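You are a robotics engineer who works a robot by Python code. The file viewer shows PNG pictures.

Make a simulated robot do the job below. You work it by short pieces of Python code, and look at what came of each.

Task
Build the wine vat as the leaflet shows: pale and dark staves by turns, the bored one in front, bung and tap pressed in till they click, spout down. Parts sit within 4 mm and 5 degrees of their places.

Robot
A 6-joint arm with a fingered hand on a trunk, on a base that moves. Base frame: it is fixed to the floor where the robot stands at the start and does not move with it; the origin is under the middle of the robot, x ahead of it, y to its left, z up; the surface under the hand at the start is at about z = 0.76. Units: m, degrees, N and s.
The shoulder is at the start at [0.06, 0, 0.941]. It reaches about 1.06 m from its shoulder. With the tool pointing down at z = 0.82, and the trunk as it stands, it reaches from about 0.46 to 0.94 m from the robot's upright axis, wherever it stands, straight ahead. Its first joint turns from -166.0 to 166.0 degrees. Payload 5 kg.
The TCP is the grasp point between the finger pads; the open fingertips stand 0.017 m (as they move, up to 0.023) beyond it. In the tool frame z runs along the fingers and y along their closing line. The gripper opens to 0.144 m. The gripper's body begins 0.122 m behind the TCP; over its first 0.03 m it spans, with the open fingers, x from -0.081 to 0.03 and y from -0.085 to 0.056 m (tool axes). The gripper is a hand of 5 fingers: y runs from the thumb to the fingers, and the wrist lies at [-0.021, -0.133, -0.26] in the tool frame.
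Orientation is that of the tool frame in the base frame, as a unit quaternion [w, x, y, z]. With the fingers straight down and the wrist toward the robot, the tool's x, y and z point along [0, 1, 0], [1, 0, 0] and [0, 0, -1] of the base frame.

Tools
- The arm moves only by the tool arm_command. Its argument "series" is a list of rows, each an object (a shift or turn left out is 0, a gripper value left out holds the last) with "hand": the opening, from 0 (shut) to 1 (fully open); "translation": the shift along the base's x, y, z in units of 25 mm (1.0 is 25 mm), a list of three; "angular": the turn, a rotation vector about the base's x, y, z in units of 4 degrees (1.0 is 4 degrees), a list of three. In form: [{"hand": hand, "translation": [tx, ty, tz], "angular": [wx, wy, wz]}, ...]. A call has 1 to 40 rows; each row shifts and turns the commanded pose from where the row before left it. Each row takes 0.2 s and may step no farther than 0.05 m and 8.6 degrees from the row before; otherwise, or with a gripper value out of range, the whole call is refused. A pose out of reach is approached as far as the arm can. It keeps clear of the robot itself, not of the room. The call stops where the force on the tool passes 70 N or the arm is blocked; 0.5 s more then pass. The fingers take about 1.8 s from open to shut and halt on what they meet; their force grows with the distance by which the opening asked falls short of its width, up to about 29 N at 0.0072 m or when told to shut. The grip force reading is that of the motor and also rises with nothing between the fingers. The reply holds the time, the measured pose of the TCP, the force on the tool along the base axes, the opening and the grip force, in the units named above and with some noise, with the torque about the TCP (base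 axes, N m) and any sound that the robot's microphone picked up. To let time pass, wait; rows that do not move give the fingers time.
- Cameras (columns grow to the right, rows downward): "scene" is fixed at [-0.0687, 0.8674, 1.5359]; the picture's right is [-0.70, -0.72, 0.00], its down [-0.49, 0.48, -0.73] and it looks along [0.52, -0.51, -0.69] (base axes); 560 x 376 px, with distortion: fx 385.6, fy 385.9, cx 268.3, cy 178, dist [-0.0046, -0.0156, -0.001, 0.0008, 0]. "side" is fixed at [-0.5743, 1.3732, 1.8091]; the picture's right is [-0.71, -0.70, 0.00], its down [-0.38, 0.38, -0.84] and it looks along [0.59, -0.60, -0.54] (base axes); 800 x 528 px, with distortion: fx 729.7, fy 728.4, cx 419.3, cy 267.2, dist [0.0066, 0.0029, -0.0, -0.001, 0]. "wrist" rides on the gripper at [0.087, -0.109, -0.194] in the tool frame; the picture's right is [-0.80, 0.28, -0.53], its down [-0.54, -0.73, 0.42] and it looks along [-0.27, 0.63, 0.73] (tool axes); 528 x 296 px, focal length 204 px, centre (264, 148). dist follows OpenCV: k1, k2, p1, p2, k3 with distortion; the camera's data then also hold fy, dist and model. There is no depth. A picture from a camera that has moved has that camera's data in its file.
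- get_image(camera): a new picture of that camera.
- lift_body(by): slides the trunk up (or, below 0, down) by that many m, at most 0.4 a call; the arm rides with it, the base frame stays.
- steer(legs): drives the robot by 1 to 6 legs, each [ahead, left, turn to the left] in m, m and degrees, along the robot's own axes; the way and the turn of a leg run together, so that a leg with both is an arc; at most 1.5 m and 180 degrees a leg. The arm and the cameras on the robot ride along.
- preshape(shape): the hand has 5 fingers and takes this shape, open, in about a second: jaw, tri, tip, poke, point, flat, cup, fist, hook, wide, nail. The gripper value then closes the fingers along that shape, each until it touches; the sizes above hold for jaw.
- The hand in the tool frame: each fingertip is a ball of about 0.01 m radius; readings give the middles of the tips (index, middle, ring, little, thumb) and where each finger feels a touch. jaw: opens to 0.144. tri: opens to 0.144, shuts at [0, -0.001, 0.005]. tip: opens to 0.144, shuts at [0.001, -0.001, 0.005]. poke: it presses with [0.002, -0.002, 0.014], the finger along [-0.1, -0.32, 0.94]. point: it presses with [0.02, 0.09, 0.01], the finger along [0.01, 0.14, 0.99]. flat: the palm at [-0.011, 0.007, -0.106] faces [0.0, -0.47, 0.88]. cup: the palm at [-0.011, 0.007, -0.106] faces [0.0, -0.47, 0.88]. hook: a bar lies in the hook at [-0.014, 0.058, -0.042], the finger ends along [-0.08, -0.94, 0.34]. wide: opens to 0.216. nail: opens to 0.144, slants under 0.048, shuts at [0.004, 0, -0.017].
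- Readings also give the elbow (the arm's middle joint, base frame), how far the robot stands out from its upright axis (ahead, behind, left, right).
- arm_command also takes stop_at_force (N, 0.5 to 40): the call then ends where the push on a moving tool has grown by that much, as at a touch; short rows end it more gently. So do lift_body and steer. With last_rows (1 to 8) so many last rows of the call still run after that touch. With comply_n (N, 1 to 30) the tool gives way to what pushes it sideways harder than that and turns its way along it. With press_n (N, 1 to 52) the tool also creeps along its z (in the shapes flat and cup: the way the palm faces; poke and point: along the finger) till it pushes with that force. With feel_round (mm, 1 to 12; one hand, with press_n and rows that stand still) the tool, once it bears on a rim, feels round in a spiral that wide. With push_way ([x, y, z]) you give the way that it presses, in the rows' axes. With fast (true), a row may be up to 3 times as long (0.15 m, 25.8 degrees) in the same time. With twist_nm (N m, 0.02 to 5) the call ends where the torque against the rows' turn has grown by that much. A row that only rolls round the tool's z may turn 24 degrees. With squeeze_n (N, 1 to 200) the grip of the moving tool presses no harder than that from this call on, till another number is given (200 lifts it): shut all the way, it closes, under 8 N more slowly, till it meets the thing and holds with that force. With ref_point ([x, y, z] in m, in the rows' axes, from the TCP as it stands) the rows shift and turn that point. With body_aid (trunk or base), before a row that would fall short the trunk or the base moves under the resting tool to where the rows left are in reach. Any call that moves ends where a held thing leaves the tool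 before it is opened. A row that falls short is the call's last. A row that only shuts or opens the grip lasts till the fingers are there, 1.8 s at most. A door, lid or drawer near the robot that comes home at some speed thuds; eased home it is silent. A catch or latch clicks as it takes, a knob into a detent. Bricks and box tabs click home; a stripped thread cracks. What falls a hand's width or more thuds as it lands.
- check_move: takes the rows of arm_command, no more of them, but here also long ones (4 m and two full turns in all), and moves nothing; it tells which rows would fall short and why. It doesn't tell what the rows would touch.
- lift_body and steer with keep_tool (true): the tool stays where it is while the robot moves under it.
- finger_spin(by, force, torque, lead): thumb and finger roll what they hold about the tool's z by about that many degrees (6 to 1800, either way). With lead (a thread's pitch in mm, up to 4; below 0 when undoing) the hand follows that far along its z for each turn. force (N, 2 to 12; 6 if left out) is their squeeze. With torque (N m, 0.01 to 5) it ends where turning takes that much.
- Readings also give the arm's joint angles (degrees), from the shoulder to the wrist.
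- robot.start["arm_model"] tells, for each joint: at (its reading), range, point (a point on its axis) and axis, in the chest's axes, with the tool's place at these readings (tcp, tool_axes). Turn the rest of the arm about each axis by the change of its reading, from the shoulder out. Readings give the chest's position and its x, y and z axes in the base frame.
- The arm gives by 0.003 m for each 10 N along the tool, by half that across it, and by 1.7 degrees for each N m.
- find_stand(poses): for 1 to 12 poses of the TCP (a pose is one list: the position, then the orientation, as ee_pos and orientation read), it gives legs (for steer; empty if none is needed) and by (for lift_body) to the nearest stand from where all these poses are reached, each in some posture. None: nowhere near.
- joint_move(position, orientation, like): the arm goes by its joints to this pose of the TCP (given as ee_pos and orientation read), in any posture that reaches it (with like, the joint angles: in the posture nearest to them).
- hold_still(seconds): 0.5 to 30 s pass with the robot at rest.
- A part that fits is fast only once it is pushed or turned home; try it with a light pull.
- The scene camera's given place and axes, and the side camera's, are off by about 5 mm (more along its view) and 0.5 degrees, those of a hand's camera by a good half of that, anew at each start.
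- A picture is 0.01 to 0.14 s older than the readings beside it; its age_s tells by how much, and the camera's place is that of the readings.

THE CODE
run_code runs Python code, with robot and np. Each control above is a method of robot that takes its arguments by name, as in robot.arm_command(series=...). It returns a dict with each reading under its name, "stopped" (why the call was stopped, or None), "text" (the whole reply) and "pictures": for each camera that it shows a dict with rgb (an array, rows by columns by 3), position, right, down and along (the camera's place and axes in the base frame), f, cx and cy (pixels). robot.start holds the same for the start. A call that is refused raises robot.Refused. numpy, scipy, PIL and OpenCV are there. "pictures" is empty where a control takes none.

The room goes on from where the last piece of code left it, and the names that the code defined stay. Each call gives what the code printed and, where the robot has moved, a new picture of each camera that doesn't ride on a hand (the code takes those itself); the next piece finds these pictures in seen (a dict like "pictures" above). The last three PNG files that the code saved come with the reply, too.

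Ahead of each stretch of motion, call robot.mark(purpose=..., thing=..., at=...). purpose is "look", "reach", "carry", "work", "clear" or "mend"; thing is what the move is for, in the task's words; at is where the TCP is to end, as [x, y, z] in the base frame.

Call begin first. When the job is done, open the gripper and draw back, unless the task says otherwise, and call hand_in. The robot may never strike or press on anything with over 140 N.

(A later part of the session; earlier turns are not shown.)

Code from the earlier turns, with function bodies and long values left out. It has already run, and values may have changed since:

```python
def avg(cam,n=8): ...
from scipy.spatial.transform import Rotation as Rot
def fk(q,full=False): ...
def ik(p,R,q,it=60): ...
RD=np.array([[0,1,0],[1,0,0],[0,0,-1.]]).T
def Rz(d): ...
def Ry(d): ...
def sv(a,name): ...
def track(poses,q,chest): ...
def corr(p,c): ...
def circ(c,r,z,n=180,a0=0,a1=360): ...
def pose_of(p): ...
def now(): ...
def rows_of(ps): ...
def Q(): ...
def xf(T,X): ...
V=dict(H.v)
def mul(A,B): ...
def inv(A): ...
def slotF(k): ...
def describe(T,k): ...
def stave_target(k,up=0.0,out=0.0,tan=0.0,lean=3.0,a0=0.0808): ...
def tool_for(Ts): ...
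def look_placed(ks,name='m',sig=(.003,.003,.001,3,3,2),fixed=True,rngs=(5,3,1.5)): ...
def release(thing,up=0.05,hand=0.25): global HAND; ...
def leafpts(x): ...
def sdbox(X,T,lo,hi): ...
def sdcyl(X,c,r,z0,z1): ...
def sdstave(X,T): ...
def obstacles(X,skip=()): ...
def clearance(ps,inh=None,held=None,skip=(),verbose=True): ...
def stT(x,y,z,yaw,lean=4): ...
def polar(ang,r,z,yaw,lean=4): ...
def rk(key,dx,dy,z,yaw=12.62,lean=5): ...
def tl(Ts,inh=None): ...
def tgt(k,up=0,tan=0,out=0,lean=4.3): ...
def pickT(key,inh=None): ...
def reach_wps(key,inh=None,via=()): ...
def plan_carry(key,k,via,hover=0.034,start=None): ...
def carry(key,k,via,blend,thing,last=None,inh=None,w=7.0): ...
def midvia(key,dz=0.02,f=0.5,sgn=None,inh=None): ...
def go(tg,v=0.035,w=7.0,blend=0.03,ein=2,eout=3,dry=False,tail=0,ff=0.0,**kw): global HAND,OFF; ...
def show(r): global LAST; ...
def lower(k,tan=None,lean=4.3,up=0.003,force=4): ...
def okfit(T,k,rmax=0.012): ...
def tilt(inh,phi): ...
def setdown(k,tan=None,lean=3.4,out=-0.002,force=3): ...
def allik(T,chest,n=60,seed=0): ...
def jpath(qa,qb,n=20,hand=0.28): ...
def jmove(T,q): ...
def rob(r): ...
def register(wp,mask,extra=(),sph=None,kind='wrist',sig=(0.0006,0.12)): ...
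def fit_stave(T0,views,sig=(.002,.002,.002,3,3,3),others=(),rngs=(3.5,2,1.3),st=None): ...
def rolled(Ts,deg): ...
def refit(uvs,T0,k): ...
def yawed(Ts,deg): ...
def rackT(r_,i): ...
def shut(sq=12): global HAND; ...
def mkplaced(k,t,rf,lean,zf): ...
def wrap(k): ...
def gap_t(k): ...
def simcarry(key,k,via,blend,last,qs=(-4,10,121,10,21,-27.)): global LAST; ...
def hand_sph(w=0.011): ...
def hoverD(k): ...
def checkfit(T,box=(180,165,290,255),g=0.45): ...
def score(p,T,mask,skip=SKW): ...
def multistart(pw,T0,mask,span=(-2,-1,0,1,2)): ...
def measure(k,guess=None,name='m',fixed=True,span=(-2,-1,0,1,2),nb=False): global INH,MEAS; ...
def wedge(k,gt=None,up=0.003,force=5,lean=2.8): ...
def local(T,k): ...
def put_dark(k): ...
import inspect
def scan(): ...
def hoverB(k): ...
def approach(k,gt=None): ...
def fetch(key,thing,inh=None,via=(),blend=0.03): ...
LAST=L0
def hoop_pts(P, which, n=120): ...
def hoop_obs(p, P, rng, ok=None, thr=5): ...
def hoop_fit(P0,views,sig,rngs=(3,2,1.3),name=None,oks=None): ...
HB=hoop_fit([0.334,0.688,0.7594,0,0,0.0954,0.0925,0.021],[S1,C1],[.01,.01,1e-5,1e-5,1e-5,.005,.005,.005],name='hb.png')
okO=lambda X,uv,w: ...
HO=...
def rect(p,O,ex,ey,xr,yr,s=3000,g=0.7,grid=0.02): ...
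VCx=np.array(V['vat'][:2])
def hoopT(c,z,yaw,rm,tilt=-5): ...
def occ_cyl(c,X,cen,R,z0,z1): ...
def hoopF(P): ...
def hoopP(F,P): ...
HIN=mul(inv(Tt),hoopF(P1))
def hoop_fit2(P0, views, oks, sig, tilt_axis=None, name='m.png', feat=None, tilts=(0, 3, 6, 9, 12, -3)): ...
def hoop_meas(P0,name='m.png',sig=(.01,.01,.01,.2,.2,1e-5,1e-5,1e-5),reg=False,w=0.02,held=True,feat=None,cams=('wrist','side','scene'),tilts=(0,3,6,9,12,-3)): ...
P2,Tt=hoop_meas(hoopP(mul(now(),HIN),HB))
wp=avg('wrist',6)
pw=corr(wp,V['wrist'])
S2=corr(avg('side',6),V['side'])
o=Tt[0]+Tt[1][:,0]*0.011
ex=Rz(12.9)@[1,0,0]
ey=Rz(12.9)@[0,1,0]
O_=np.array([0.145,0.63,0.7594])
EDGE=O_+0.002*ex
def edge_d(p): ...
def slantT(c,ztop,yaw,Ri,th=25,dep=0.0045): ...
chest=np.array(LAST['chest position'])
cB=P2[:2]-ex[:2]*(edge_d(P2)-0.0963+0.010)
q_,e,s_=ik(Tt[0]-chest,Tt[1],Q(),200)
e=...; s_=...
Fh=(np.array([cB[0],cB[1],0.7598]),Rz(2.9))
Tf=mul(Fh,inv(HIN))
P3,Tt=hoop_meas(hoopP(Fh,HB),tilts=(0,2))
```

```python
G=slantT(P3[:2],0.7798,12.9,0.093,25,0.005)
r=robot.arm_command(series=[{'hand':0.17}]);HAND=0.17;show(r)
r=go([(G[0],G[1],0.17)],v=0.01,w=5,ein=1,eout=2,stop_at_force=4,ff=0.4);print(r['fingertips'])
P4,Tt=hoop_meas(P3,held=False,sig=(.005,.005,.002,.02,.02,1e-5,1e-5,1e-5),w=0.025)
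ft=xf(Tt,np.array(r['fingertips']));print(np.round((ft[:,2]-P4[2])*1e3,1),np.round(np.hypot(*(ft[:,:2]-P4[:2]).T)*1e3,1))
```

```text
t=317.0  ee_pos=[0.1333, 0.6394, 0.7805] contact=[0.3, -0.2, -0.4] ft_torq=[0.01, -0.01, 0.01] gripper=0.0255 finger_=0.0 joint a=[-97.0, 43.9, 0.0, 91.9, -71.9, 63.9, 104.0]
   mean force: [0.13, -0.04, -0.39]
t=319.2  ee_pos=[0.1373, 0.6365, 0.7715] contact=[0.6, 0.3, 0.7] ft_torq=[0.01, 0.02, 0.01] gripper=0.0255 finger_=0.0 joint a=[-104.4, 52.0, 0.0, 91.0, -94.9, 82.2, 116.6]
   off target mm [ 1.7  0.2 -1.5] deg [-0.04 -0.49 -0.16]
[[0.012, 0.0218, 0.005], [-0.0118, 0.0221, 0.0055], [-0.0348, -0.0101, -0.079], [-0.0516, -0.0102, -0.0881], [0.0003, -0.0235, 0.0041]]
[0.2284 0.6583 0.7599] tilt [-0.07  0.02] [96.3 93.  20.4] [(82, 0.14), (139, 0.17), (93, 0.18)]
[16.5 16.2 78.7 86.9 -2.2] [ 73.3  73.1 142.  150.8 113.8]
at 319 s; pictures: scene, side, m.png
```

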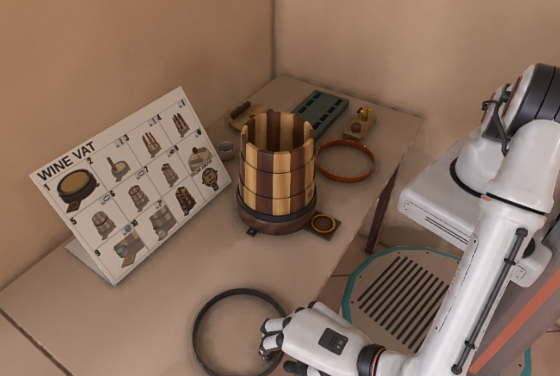

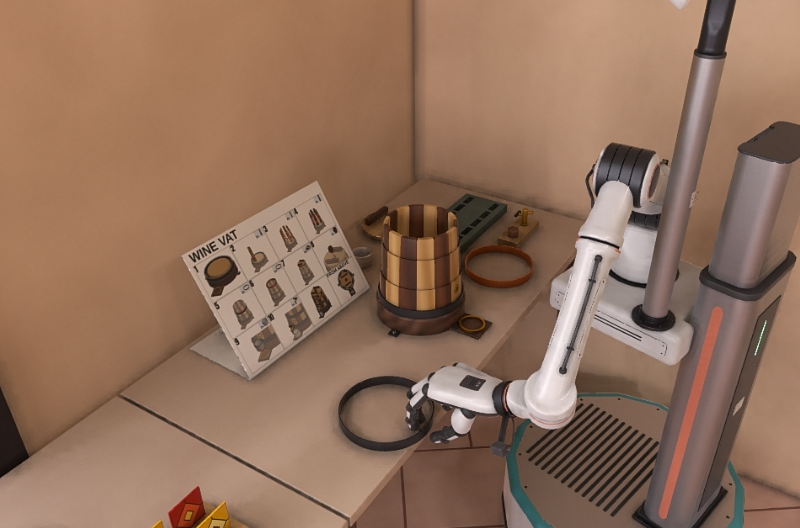

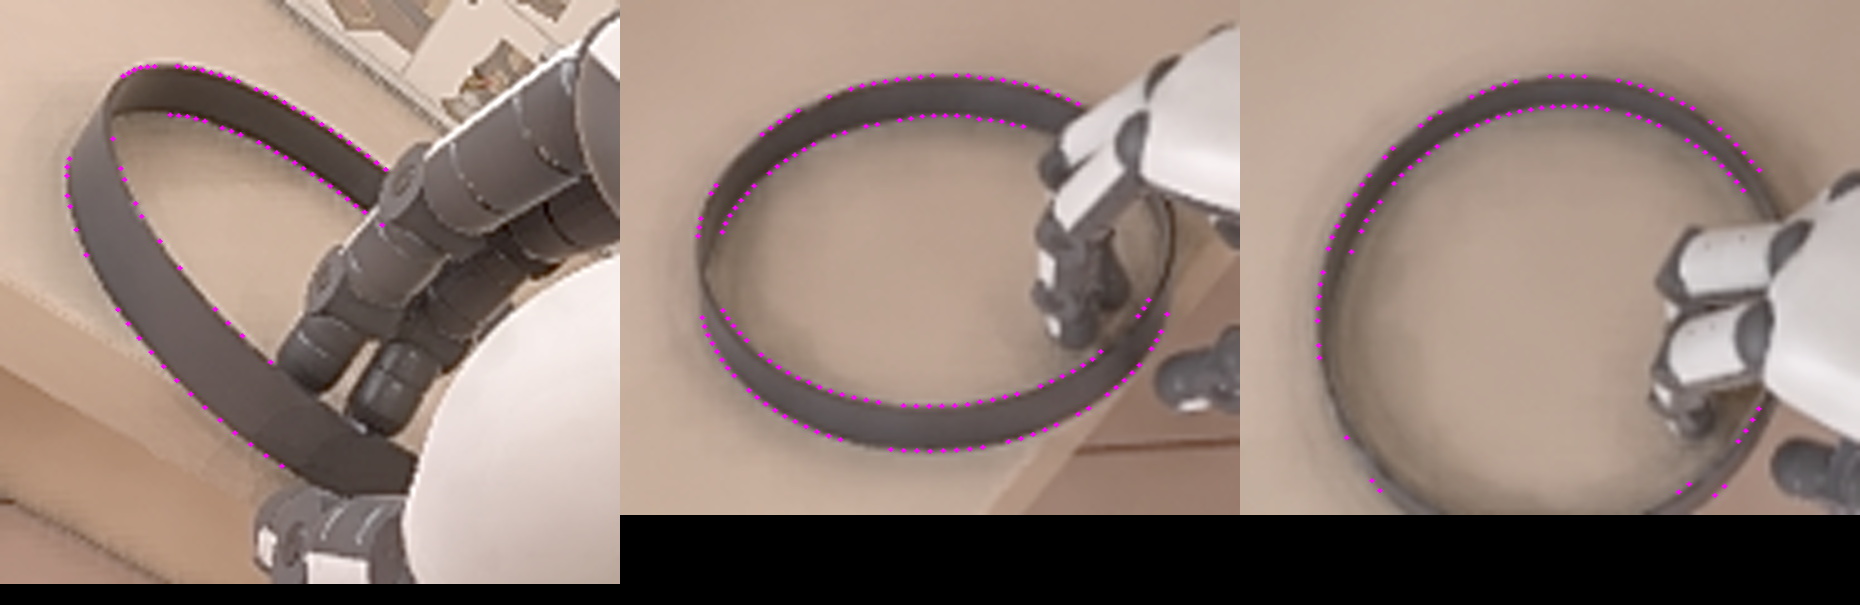

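```python
d=(-ex*0.003+[0,0,0.002])/0.025
r=robot.arm_command(series=[{'hand':0.13,'translation':list(d*0.6)},{'hand':0.1,'translation':list(d*0.4)},{'hand':0.0}],squeeze_n=28);HAND=0.0;show(r);print(r['fingertips'])
P4,Tt=hoop_meas(P4,tilts=(0,-3,-6))
def touchH(P,Tt):
    F=inv(hoopF(P))
    for t in LAST['touch']:
        if t is not None and t!='-': X=xf(F,xf(Tt,np.array([t])))[0];print('  h %.1f r %.1f'%(X[2]*1e3,np.hypot(X[0],X[1])*1e3),end='')
    print()
print(LAST['touch']);touchH(P4,Tt)
```

```text
t=321.4  ee_pos=[0.1343, 0.6357, 0.7735] contact=[-0.2, 0.0, -0.1] ft_torq=[-0.04, 0.13, -0.02] gripper=0.0 finger_=27.9 joint a=[-104.7, 51.7, 0.0, 91.2, -94.5, 82.2, 116.4]
   touch: [[0.0139, 0.0033, 0.0005], [-0.0118, 0.0028, 0.0019], -, -, [0.001, -0.0029, 0.0071]]
[[0.0137, 0.0082, 0.0054], [-0.0105, 0.0104, 0.0056], [-0.0343, -0.0103, -0.087], [-0.0513, -0.0105, -0.0951], [0.0006, -0.0115, 0.0043]]
[0.2268 0.6583 0.7595] tilt [-0.03  0.04] [96.3 93.  20.4] [(85, 0.25), (143, 0.16), (96, 0.2)]
[[0.0139, 0.0033, 0.0005], [-0.0118, 0.0028, 0.0019], None, None, [0.001, -0.0029, 0.0071]]
  h 14.2 r 94.2  h 12.8 r 94.4  h 5.6 r 96.3
at 321 s; pictures: scene, side, m.png
```

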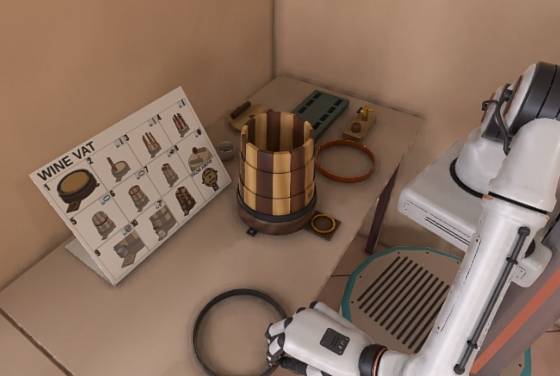

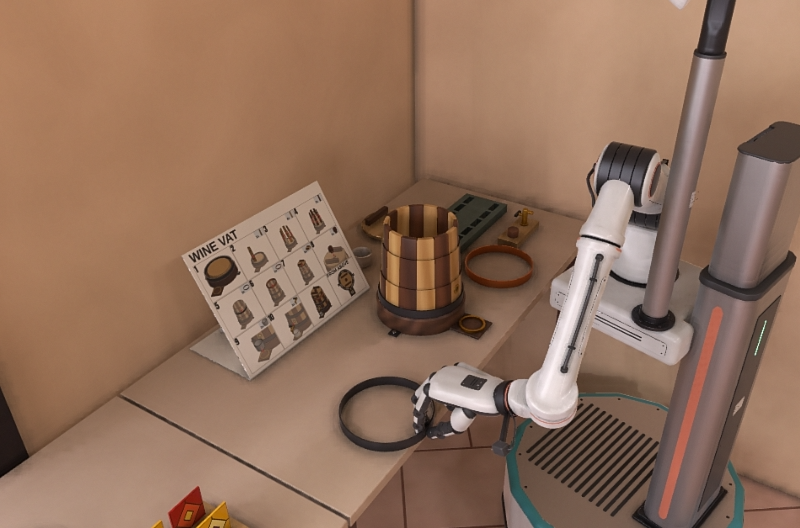

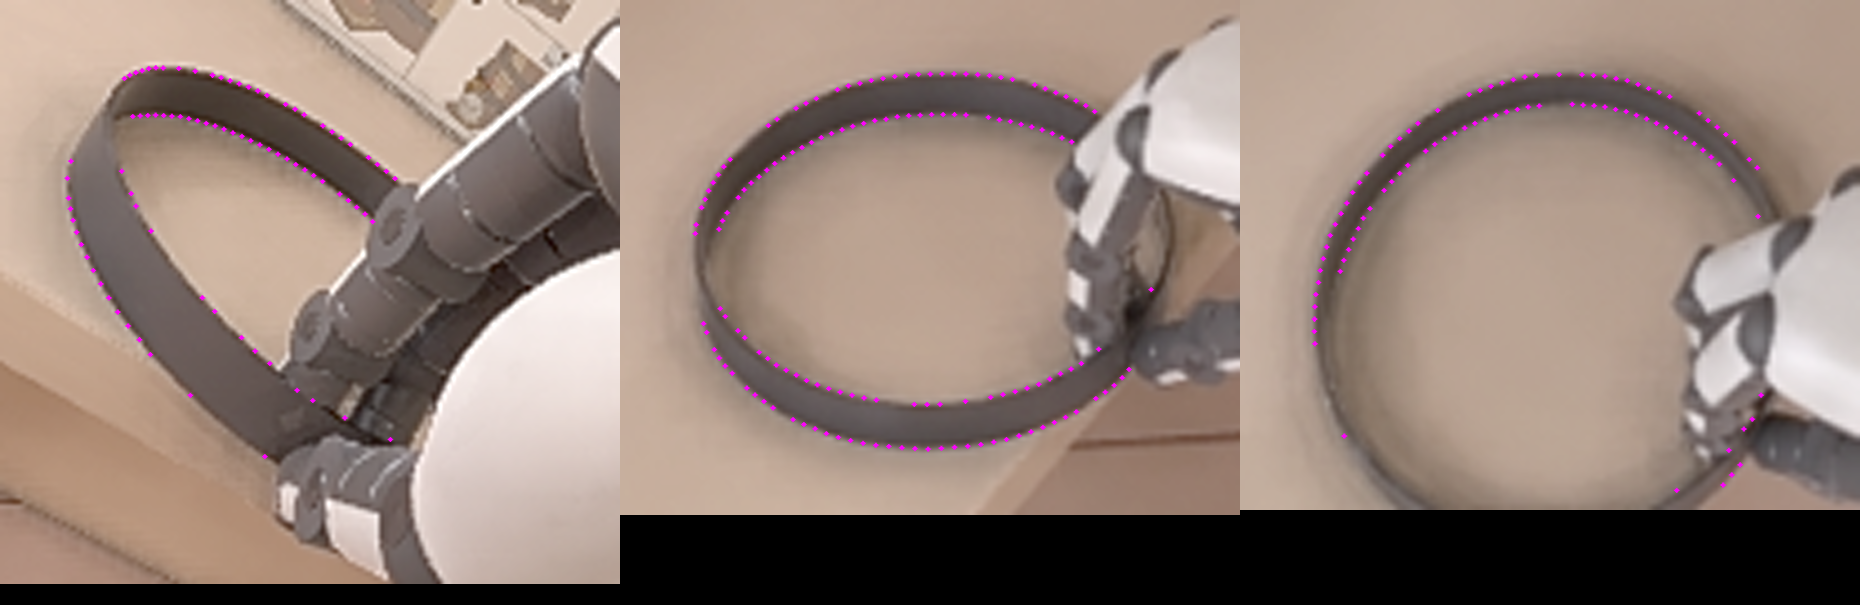

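```python
p,R=now();pc=p+R@[0,0,0.004]
Rr=Rot.from_rotvec(-np.radians(8)*ey).as_matrix()
robot.mark(purpose='carry',thing='black hoop',at=[0.343,0.365,1.015])
r=go([(pc+[0,0,0.012]+Rr@(p-pc),Rr@R)],v=0.005,w=3,ein=1,eout=1,tail=3);print(r['fingertips'])
P5,Tt=hoop_meas(P4+np.array([0,0,0.012,0,0,0,0,0]),tilts=(3.6,0,-3));touchH(P5,Tt)
```

```text
t=322.9  ee_pos=[0.1328, 0.634, 0.7863] contact=[-0.4, 0.6, -2.8] ft_torq=[-0.07, 0.18, 0.01] gripper=0.0 finger_=28.2 joint a=[-106.9, 54.6, 0.0, 89.6, -101.8, 91.3, 116.1]
   mean force: [-0.08, -0.54, -2.31] | touch: [[0.0133, 0.004, 0.0], [-0.0126, 0.0038, 0.0019], -, -, [0.0009, -0.0038, 0.0063]]
   off target mm [0.5 0.6 0.9] deg [-0.2   0.08  0.18]
[[0.0137, 0.0082, 0.0054], [-0.0105, 0.0104, 0.0056], [-0.0355, -0.0054, -0.0924], [-0.0524, -0.0075, -0.1003], [0.0006, -0.0115, 0.0043]]
[0.2259 0.6624 0.7817] tilt [ 1.43 -4.97] [96.3 93.  20.4] [(87, 0.26), (139, 0.19), (102, 0.2)]
  h 14.2 r 92.6  h 12.7 r 93.3  h 5.1 r 96.3
at 323 s; pictures: scene, side, m.png
```

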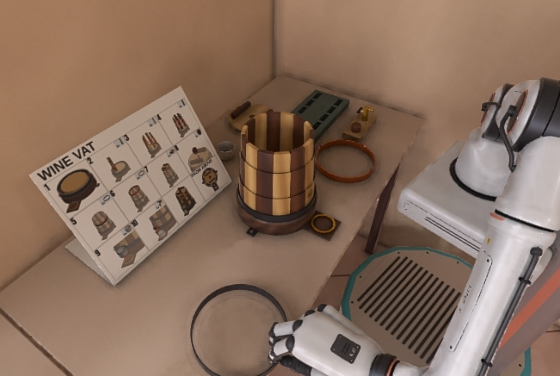

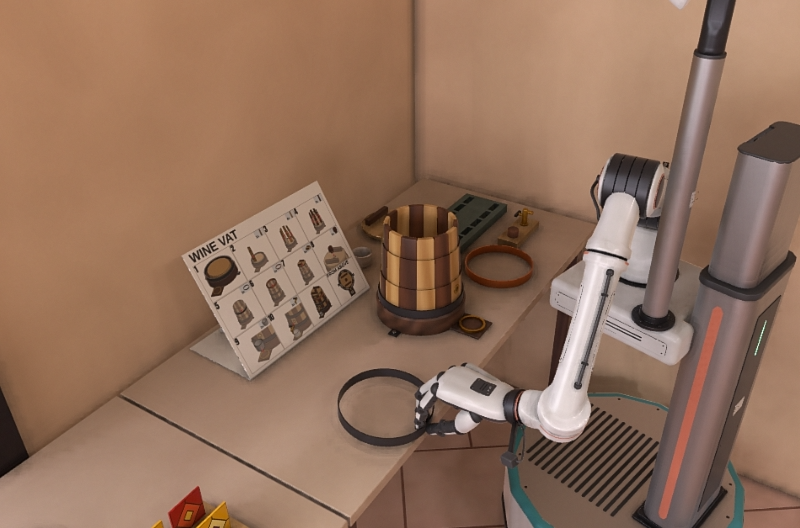

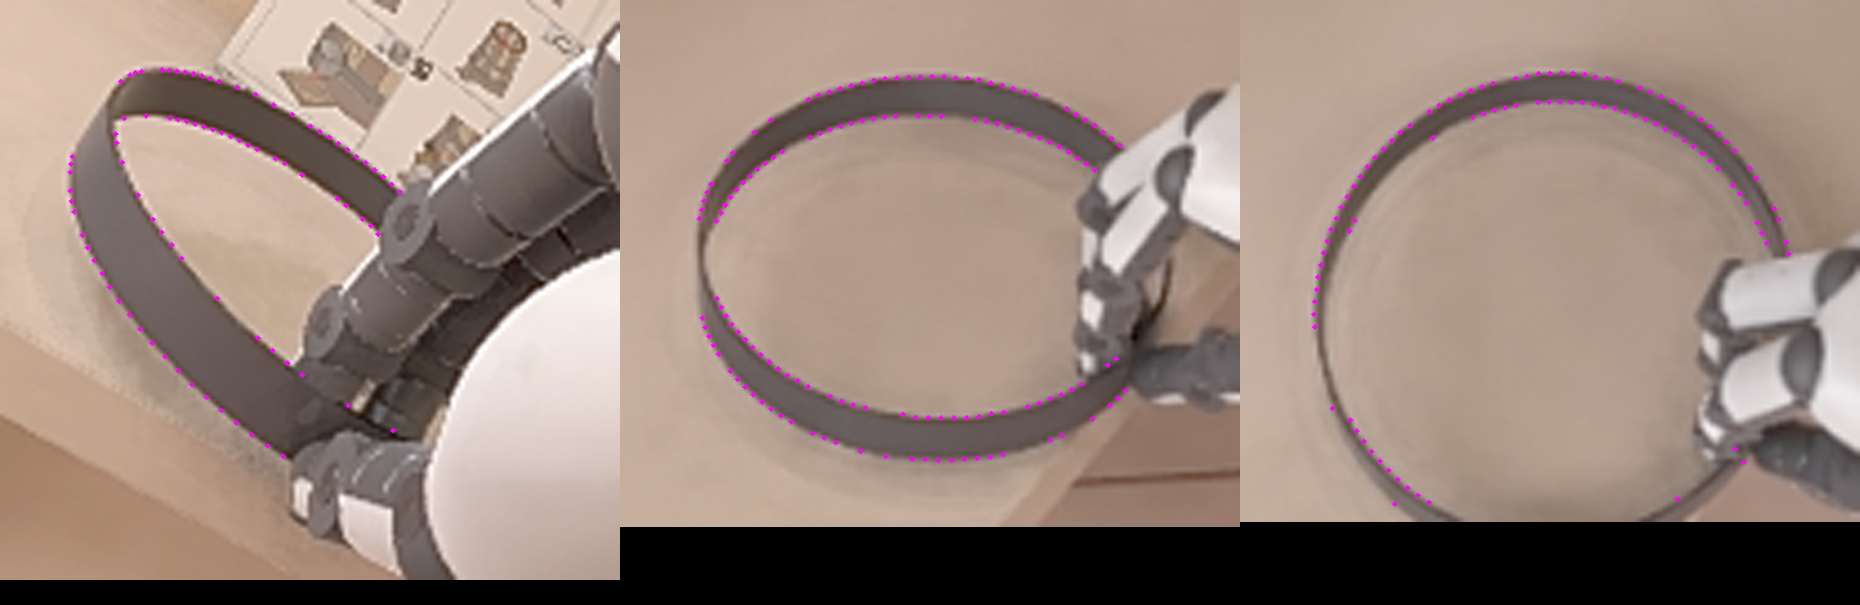

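```python
F5=hoopF(P5);F5=(F5[0],F5[1]@Rz(12.9));HIN=mul(inv(Tt),F5)
def hT(x,y,z,yaw,up=1.0): return mul((np.array([x,y,z]),Rz(yaw)@Ry(-up)),inv(HIN))
HPTS=np.vstack([circ([0,0],0.095,0,36),circ([0,0],0.095,0.02,36)])
wps=[hT(0.235,0.64,0.90,10,3),hT(0.285,0.56,1.05,3,2),hT(VCx[0],VCx[1],1.042,-15,1.5),hT(VCx[0],VCx[1],1.028,-15,1.5)]
ps=go(wps,v=0.025,blend=[0.05,0.06,0.012,0],ein=3,eout=3,dry=True);clearance(ps,HIN,HPTS)
```

```text
n=25 err=0.0000 minsv=0.108 margin=23 maxstep=3 end=[-84.   4. 124. -96.  99.  97.]
table:1/table:13 table:7/table:19 table:19/table:31 table:38/table:49 table:62/table:73 table:86/table:97 table:109/table:121 table:132/table:144 table:155/p-2:149 table:176/p-2:137 table:197/p-2:126 table:219/p-2:116 p-2:221/p-2:102 p-2:214/p-2:87 p-2:202/p-2:72 p-2:181/p-2:57 p-2:158/p-2:46 p-2:136/p-1:43 p-2:113/p-1:42 p-2:92/p0:40 p-2:72/p0:39 p-2:56/p0:38 p-1:44/p0:37 p-1:34/p0:36 p-1:24/p-1:28 p-1:19/p-1:22
at 323 s; pictures: none, as the robot has not moved
```

```python
r=go(wps,v=0.025,blend=[0.05,0.06,0.012,0],ein=3,eout=3)
P6,Tt=hoop_meas(hoopP(mul(now(),HIN),HB),tilts=(0,2,-2),reg=True);touchH(P6,Tt)
print('centre off',np.round(Rz(15)@[*(P6[:2]-VCx),0]*1e3,1))
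```

```text
t=324.8  ee_pos=[0.1426, 0.6149, 0.899] contact=[1.1, 0.0, -2.3] ft_torq=[-0.07, 0.25, 0.01] gripper=0.0 finger_=27.9 joint a=[-106.1, 39.4, 0.0, 95.9, -98.6, 94.7, 106.2]
   touch: [[0.0147, 0.0038, 0.0002], [-0.0134, 0.0044, 0.0018], -, -, [0.0011, -0.0042, 0.0073]] | out of reach, approached as far as the arm can: row 7 (row 7: the arm would meet the robot's body; short by 0.018 m and 1.0 degrees)
   off target mm [-201.   247.6 -138.8] deg [ 0.41 -2.   24.92]
corr [-0.3  0.4 -0.1] [ 0.15  0.06 -0.12] 158
[0.2372 0.6345 0.891 ] tilt [ 0.68 -3.13] [96.3 93.  20.4] [(88, 0.26), (94, 0.23), (146, 0.25)]
  h 15.1 r 93.1  h 14.1 r 92.8  h 5.1 r 96.2
centre off [-268.3  225.5    0. ]
at 325 s; pictures: scene, side, m.png
```

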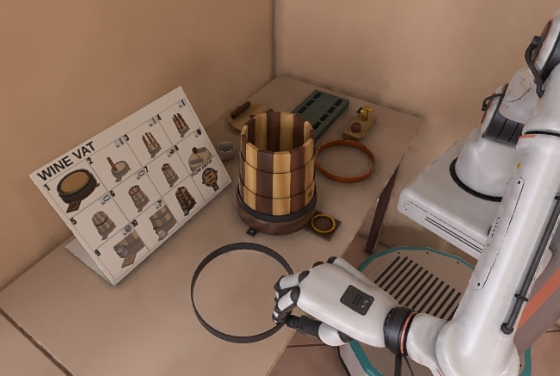

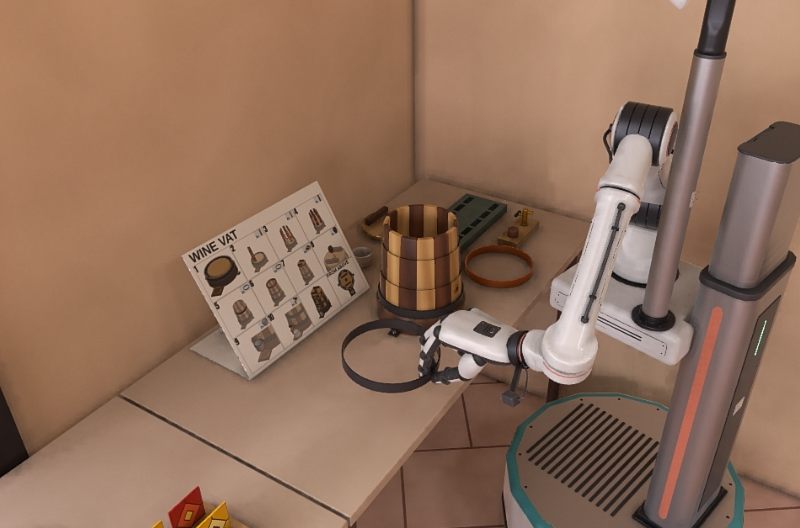

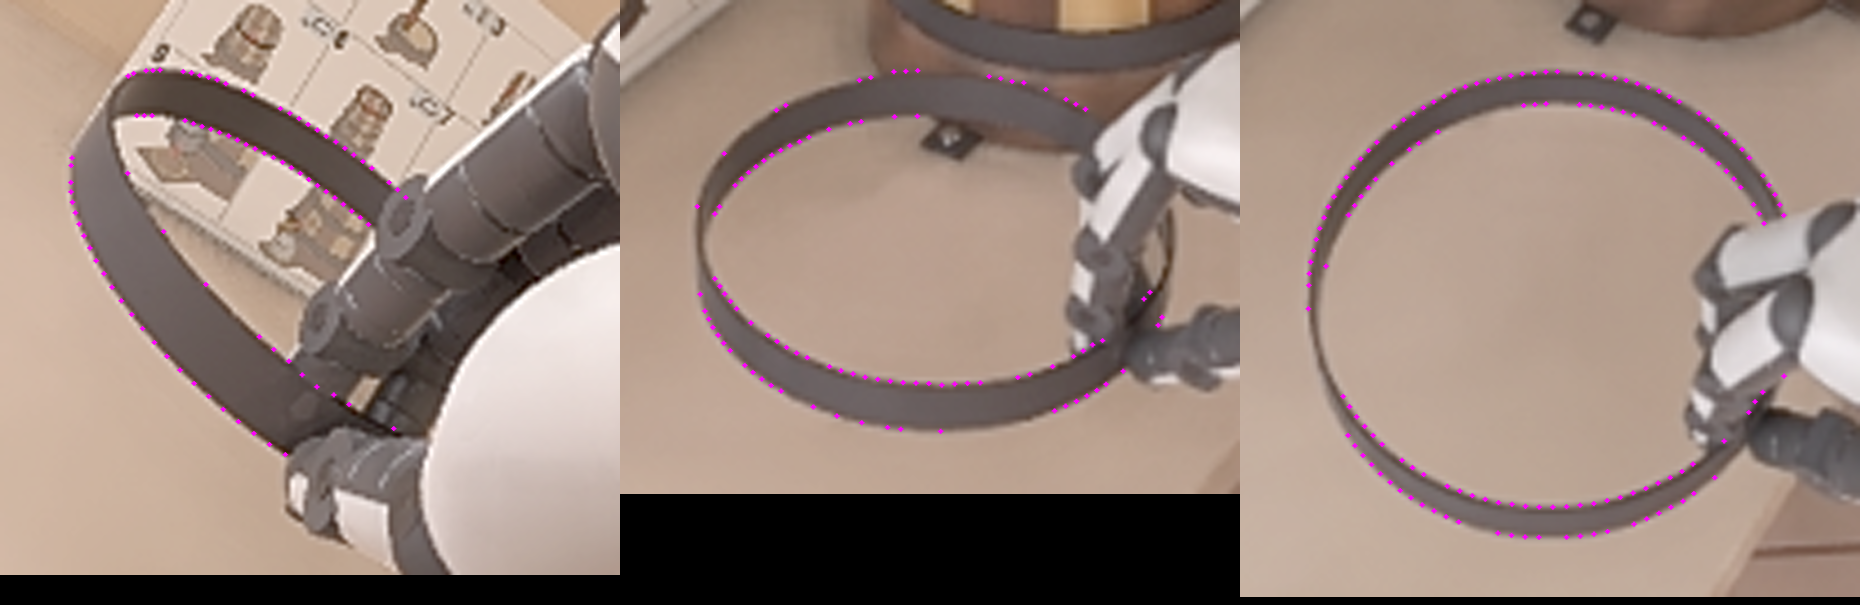

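```python
def chk(wps,**kw):
    ps=go(wps,dry=True,**kw);rows=rows_of(ps)
    print(robot.check_move(series=rows[:40])['text'][:400]);return ps
F6=hoopF(P6);F6=(F6[0],F6[1]@Rz(10));HIN=mul(inv(Tt),F6)
wps=[hT(0.32,0.60,0.97,-8,2),hT(0.37,0.53,1.05,-17,2),hT(VCx[0],VCx[1],1.042,-22,1.5),hT(VCx[0],VCx[1],1.028,-22,1.5)]
kw=dict(v=0.025,blend=[0.04,0.05,0.012,0],ein=3,eout=3)
ps=chk(wps,**kw);clearance(ps,HIN,HPTS);print([int(o[0][0]) for o in track([(a[0],a[1]) for a in ps],Q(),chest)])
```

```text
n=20 err=0.0000 minsv=0.094 margin=31 maxstep=4 end=[-83.  10. 116. -96. 106.  95.]
every row is in reach
fingertips at the last pose, as now bent (base frame): [[0.362, 0.391, 1.039], [0.353, 0.366, 1.041], [0.287, 0.369, 1.118], [0.275, 0.355, 1.123], [0.341, 0.385, 1.032]]
table:115/table:126 table:120/table:130 table:128/table:139 table:141/p-2:138 table:159/p-2:124 table:176/p-2:111 table:194/p-4:96 p-2:202/p-4:82 p-2:194/p-4:64 p-2:186/p-4:49 p-2:169/p-4:41 p-2:150/p-3:42 p-2:129/p-2:44 p-2:108/p-1:42 p-2:88/p-1:41 p-2:71/p-1:39 p-2:56/p0:38 p-2:43/p0:37 p-1:34/p0:36 p-1:25/p0:28 p-1:20/p0:23
[-106, -105, -104, -103, -101, -99, -98, -96, -95, -94, -93, -91, -90, -89, -88, -87, -86, -84, -83, -83, -83]
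at 325 s; pictures: scene, side
```

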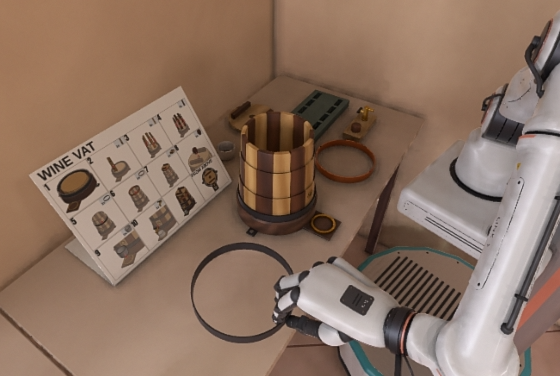

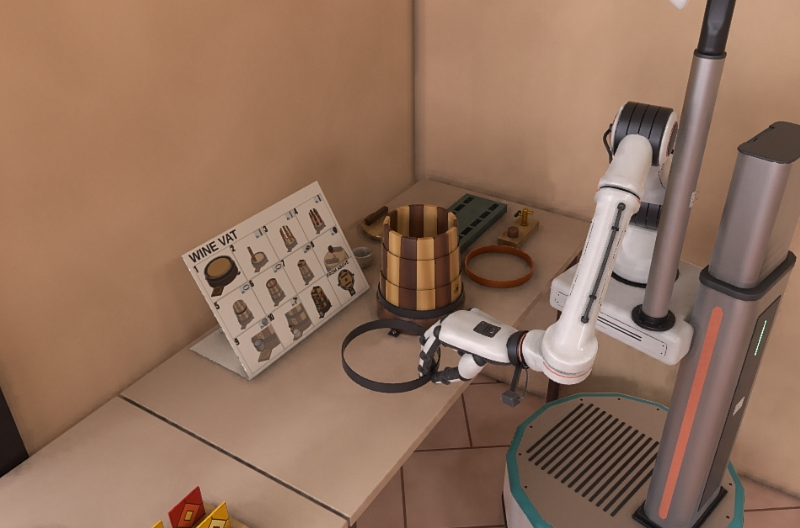

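```python
YH=-15
wps=[hT(0.32,0.60,0.97,-5,2),hT(0.37,0.53,1.05,-13,2),hT(VCx[0],VCx[1],1.042,YH,1.5),hT(VCx[0],VCx[1],1.028,YH,1.5)]
rr=robot.check_move(series=rows_of(go(wps,dry=True,**kw)))['text'];print(rr[:100])
if not rr.startswith('every row'):
    YH=-22;wps=[hT(0.32,0.60,0.97,-8,2),hT(0.37,0.53,1.05,-17,2),hT(VCx[0],VCx[1],1.042,-22,1.5),hT(VCx[0],VCx[1],1.028,-22,1.5)]
r=go(wps,**kw)
P6,Tt=hoop_meas(hoopP(mul(now(),HIN),HB),tilts=(0,2,-2),reg=True);touchH(P6,Tt)
print('centre off',np.round(Rz(-YH)@[*(P6[:2]-VCx),0]*1e3,1),'tilt',np.round(np.degrees(Rz(-YH)@[*P6[3:5],0]),2))
```

```text
n=20 err=0.0000 minsv=0.101 margin=23 maxstep=5 end=[-84.   4. 124. -97.  99.  97.]
every row is in reach
fingertips at the last pose, as now bent (base frame): [[0.357, 0.381, 1.039],
t=329.2  ee_pos=[0.3441, 0.373, 1.039] contact=[-0.3, -0.4, -2.4] ft_torq=[0.09, 0.23, 0.0] gripper=0.0 finger_=27.7 joint a=[-84.1, 4.6, 0.0, 122.8, -96.8, 99.9, 97.0]
   touch: [[0.0131, 0.004, 0.0], [-0.0145, 0.0034, 0.0028], -, -, [0.0009, -0.0033, 0.0076]]
   off target mm [1.  4.8 0.1] deg [ 0.01 -0.09  0.19]
corr [0.1 0.3 0.1] [ 0.08 -0.1  -0.07] 678
[0.4398 0.3497 1.0297] tilt [-0.21 -1.97] [96.3 93.  20.4] [(80, 0.22), (65, 0.2), (64, 0.17)]
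  h 14.5 r 94.4  h 12.0 r 94.2  h 4.5 r 96.6
centre off [1.1 2.8 0. ] tilt [ 0.31 -1.95  0.  ]
at 329 s; pictures: scene, side, m.png
```

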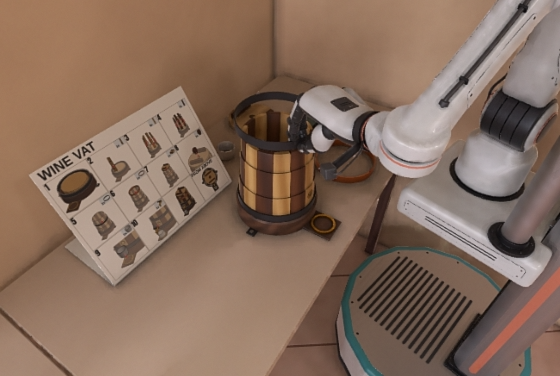

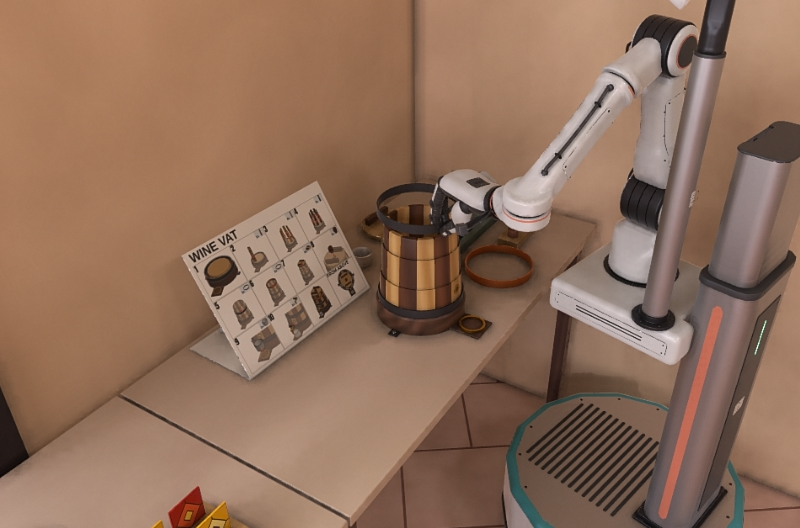

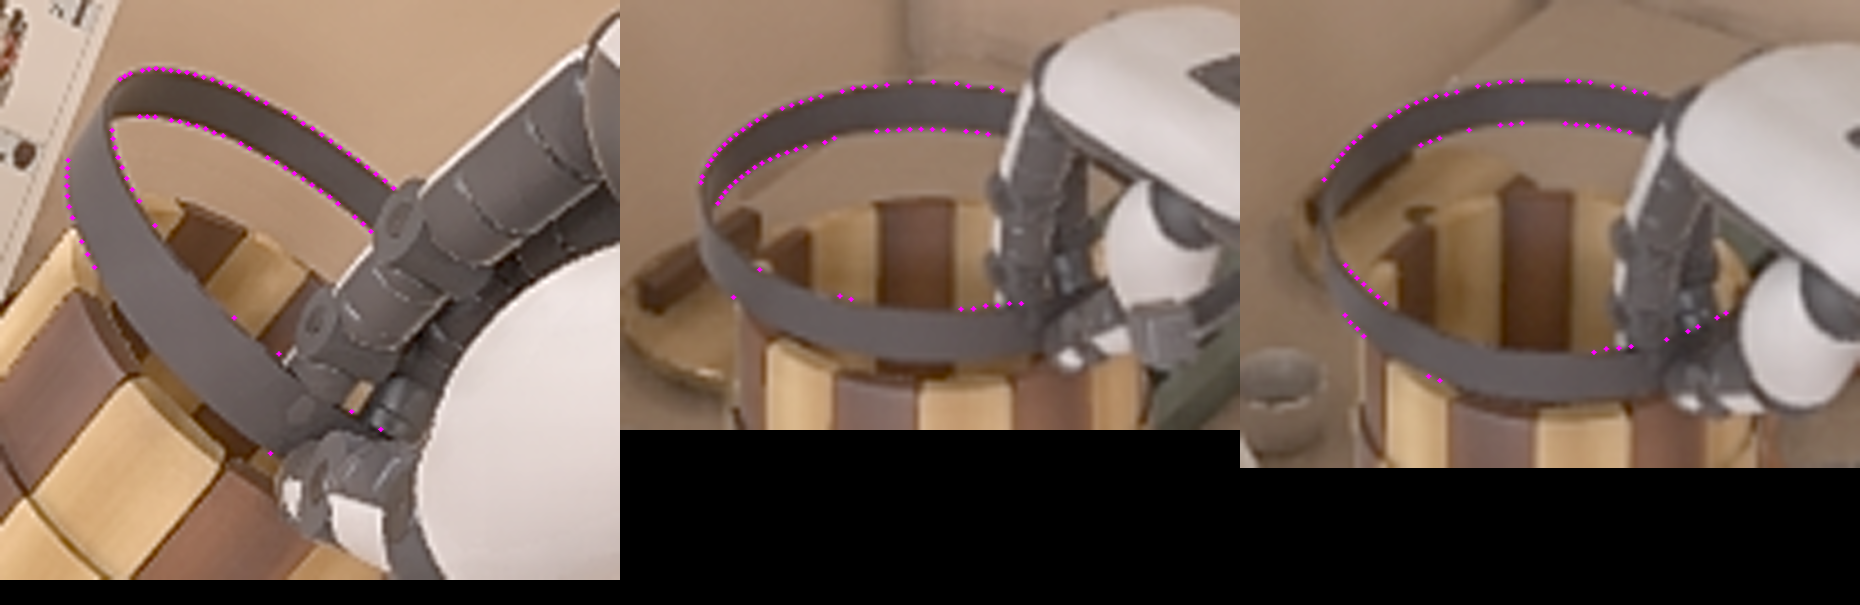

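```python
F6=hoopF(P6);F6=(F6[0],F6[1]@Rz(YH));HIN=mul(inv(Tt),F6)
def nearT(rn,zn,th,Ri=0.093,yaw=None,tan=0.0):
    # hoop with its near bottom inner edge at radius rn, height zn; far side dipped by th
    yaw=YH if yaw is None else yaw
    R=Rz(yaw)@Ry(th);e=np.array([*VCx,zn])+Rz(yaw)@[-rn,tan,0]
    return mul((e+R@[Ri,0,0],R),inv(HIN))
def hoop_desc(P):
    F=hoopF(P);R=F[1]@Rz(YH);Ri=P[6]
    e=[Rz(-YH)@(F[0]+R@v_-[*VCx,0])*1e3 for v_ in ([-Ri,0,0],[Ri,0,0],[0,Ri,0],[0,-Ri,0])]
    print('near',np.round(e[0],1),'far',np.round(e[1],1),'left',np.round(e[2],1),'right',np.round(e[3],1),'tilt',np.round(np.degrees(Rz(-YH)@[*P[3:5],0]),2))
hoop_desc(P6)
wps=[nearT(0.086,1.020,10),nearT(0.0855,1.013,16.5)]
ps=chk(wps,v=0.008,w=3,blend=0.004);clearance(ps,HIN,HPTS)
r=go(wps,v=0.008,w=3,blend=0.004,stop_at_force=3,ff=0.3)
P7,Tt=hoop_meas(hoopP(mul(now(),HIN),HB),tilts=(0,2,-2),reg=True);touchH(P7,Tt);hoop_desc(P7)
```

```text
near [ -91.8    2.8 1026.5] far [  94.     2.8 1032.8] left [   1.1   95.8 1030.2] right [   1.1  -90.2 1029.2] tilt [ 0.31 -1.95  0.  ]
n=9 err=0.0000 minsv=0.130 margin=24 maxstep=3 end=[-74.  -0. 120. -76.  83.  88.]
every row is in reach
fingertips at the last pose, as now bent (base frame): [[0.366, 0.375, 1.023], [0.36, 0.35, 1.025], [0.321, 0.338, 1.118], [0.313, 0.323, 1.125], [0.345, 0.368, 1.023]]
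p-1:20/p-1:22 p-1:20/p-1:22 p-1:19/p4:19 p-1:17/p4:13 p-1:15/p4:10 p-1:14/p2:9 p-1:12/p-4:7 p-1:10/p-4:6 p-1:9/p0:5 p-1:9/p0:4
t=331.9  ee_pos=[0.3543, 0.3682, 1.0272] contact=[-0.3, -0.3, -2.4] ft_torq=[0.06, 0.2, -0.03] gripper=0.0 finger_=28.0 joint a=[-74.0, -0.9, 0.0, 120.1, -76.5, 84.1, 87.3]
   touch: [[0.0129, 0.0044, 0.0003], [-0.0137, 0.004, 0.0018], -, -, [0.0016, -0.003, 0.0065]]
   off target mm [-1.3 -0.7  0.8] deg [-0.29 -0.01 -0.11]
corr [0.  0.1 0.1] [ 0.1  -0.07 -0.08] 726
[0.4398 0.3446 0.9898] tilt [ 2.   15.57] [96.3 93.  20.4] [(28, 0.45), (18, 0.51), (23, 0.17)]
  h 14.1 r 92.9  h 12.0 r 93.0  h 5.0 r 96.0
near [ -87.1   -1.6 1014.7] far [ 92.   -2.5 964.9] left [  2.   90.9 986.4] right [  2.9 -94.9 993.2] tilt [-2.1  15.56  0.  ]
at 332 s; pictures: scene, side, m.png
```

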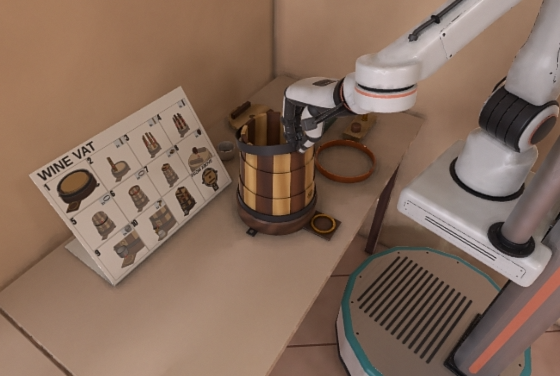

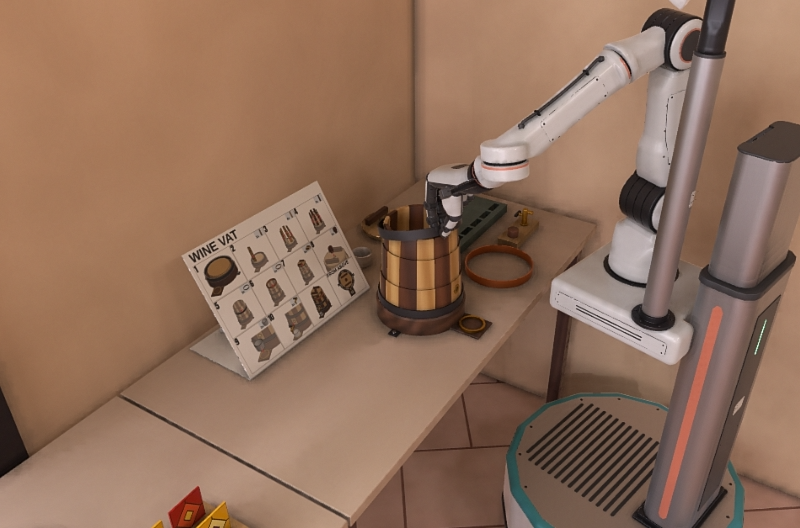

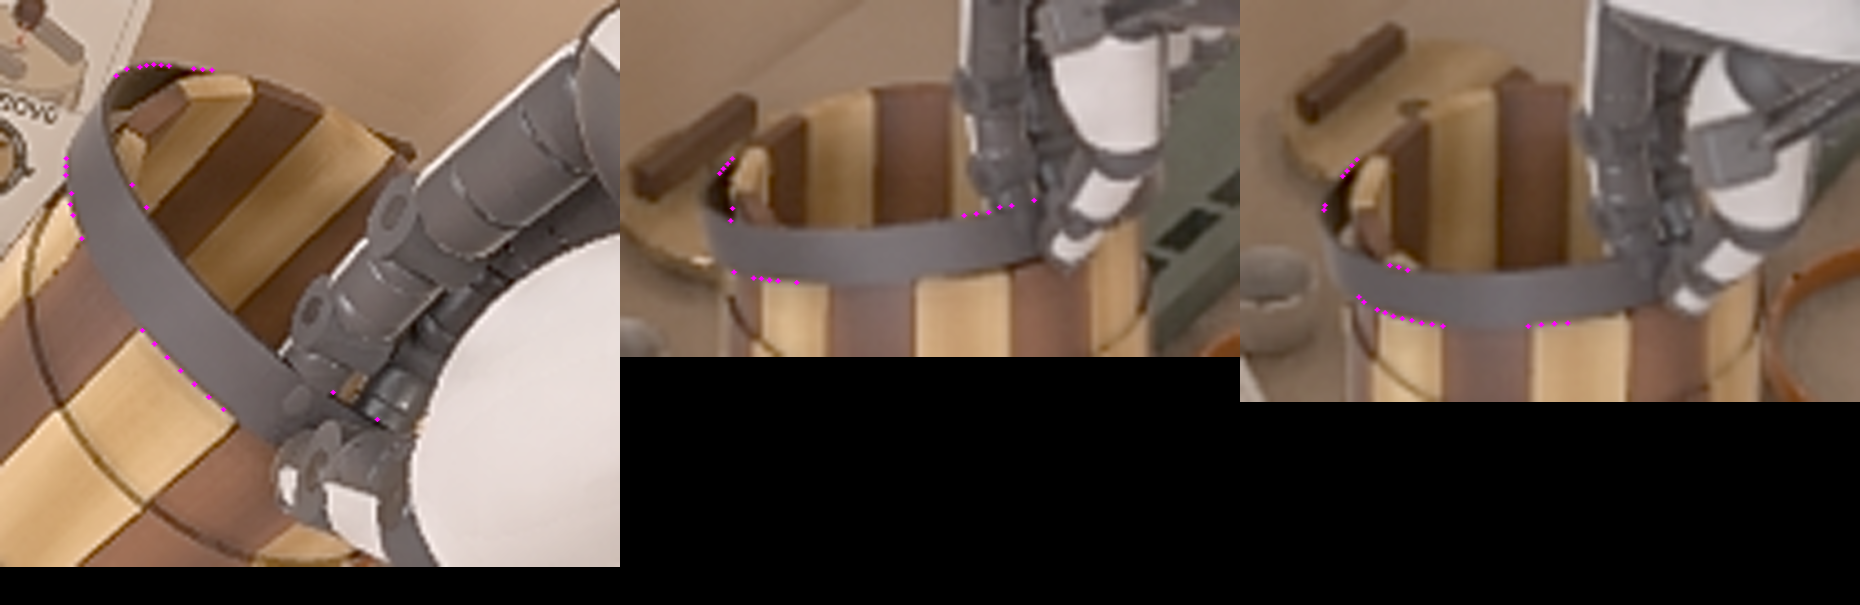

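```python
def featK(a):
    a=a.astype(float)+8;return -2.0*(a[...,0]-a[...,2])/(a.sum(2))*1.5-0.25*np.log(a.mean(2))
Pp=hoopP(mul(now(),HIN),HB);hoop_desc(Pp)
P7,Tt=hoop_meas(Pp,tilts=(0,),reg=True,feat=featK,sig=(.002,.002,.002,.02,.02,1e-5,1e-5,1e-5));touchH(P7,Tt);hoop_desc(P7)
```

```text
near [ -86.5   -1.3 1013.8] far [ 91.9  -1.4 961.3] left [  2.6  91.6 987.2] right [  2.7 -94.3 987.9] tilt [-0.24 16.42  0.  ]
corr [0.  0.1 0.1] [ 0.1  -0.07 -0.08] 724
[0.4425 0.3466 0.9881] tilt [ 4.03 14.93] [96.3 93.  20.4] [(23, 0.16), (25, 0.28), (28, 0.3)]
  h 14.9 r 95.1  h 13.8 r 95.7  h 6.2 r 98.4
near [ -85.1    0.5 1012.9] far [ 94.1   0.5 963.3] left [  4.5  93.5 988.1] right [  4.5 -92.5 988. ] tilt [ 0.03 15.46  0.  ]
at 332 s; pictures: m.png
```

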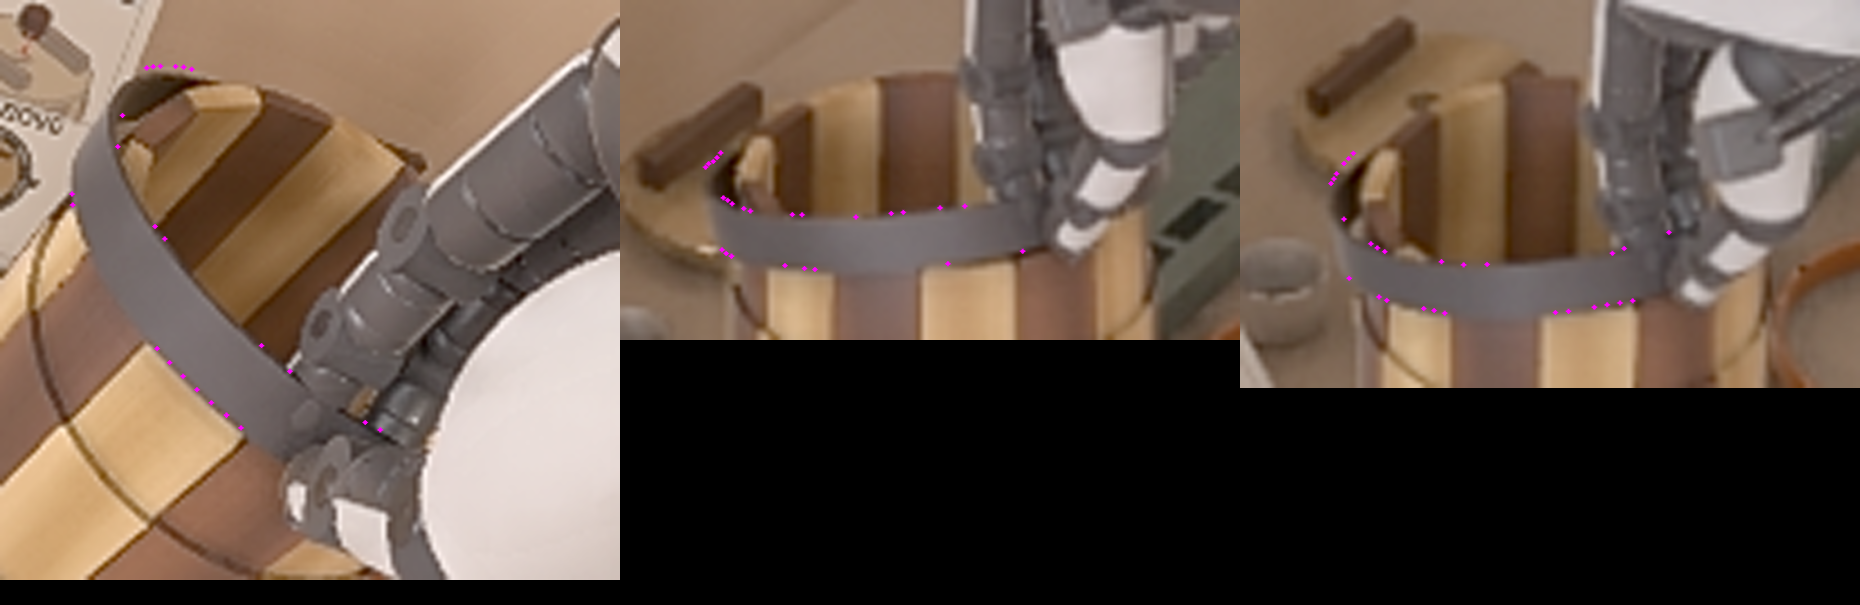

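```python
src=inspect.getsource(hoop_fit2).replace("sc=g*np.exp(-0.5*(s/rng)**2)*(np.abs(s)<=rng);","pk=np.zeros_like(g,bool);pk[:,1:-1]=(g[:,1:-1]>g[:,:-2])&(g[:,1:-1]>=g[:,2:]);sc=g*pk*np.exp(-0.5*(s/rng)**2)*(np.abs(s)<=rng);").replace("m&=(B>0.04)&","m&=(sc.max(1)>0)&(B>0.03)&")
HSRC=src;exec(src)
for ft_ in (None,featK):
    P7,Tt=hoop_meas(Pp,tilts=(0,),reg=True,feat=ft_,sig=(.002,.002,.002,.02,.02,1e-5,1e-5,1e-5),name='m.png' if ft_ is None else 'm0.png');touchH(P7,Tt);hoop_desc(P7)
```

```text
corr [0.  0.1 0.1] [ 0.1  -0.07 -0.08] 725
[0.4399 0.3448 0.989 ] tilt [ 2.5  15.67] [96.3 93.  20.4] [(47, 0.62), (39, 0.5), (50, 0.59)]
  h 14.4 r 93.2  h 12.5 r 93.3  h 5.4 r 96.2
near [ -87.    -1.5 1014.3] far [ 92.   -2.2 963.7] left [  2.1  91.1 986.4] right [  2.9 -94.8 991.6] tilt [-1.64 15.78  0.  ]
corr [0.  0.1 0.1] [ 0.1  -0.07 -0.08] 726
[0.4427 0.3461 0.9884] tilt [ 3.48 14.65] [96.3 93.  20.4] [(62, 0.58), (78, 0.5), (75, 0.47)]
  h 15.3 r 95.2  h 13.9 r 95.7  h 6.5 r 98.5
near [ -85.     0.2 1012.6] far [ 94.6   0.  964.3] left [  4.7  93.1 987.7] right [  4.9 -92.8 989.1] tilt [-0.43 15.05  0.  ]
at 332 s; pictures: m.png, m0.png
```

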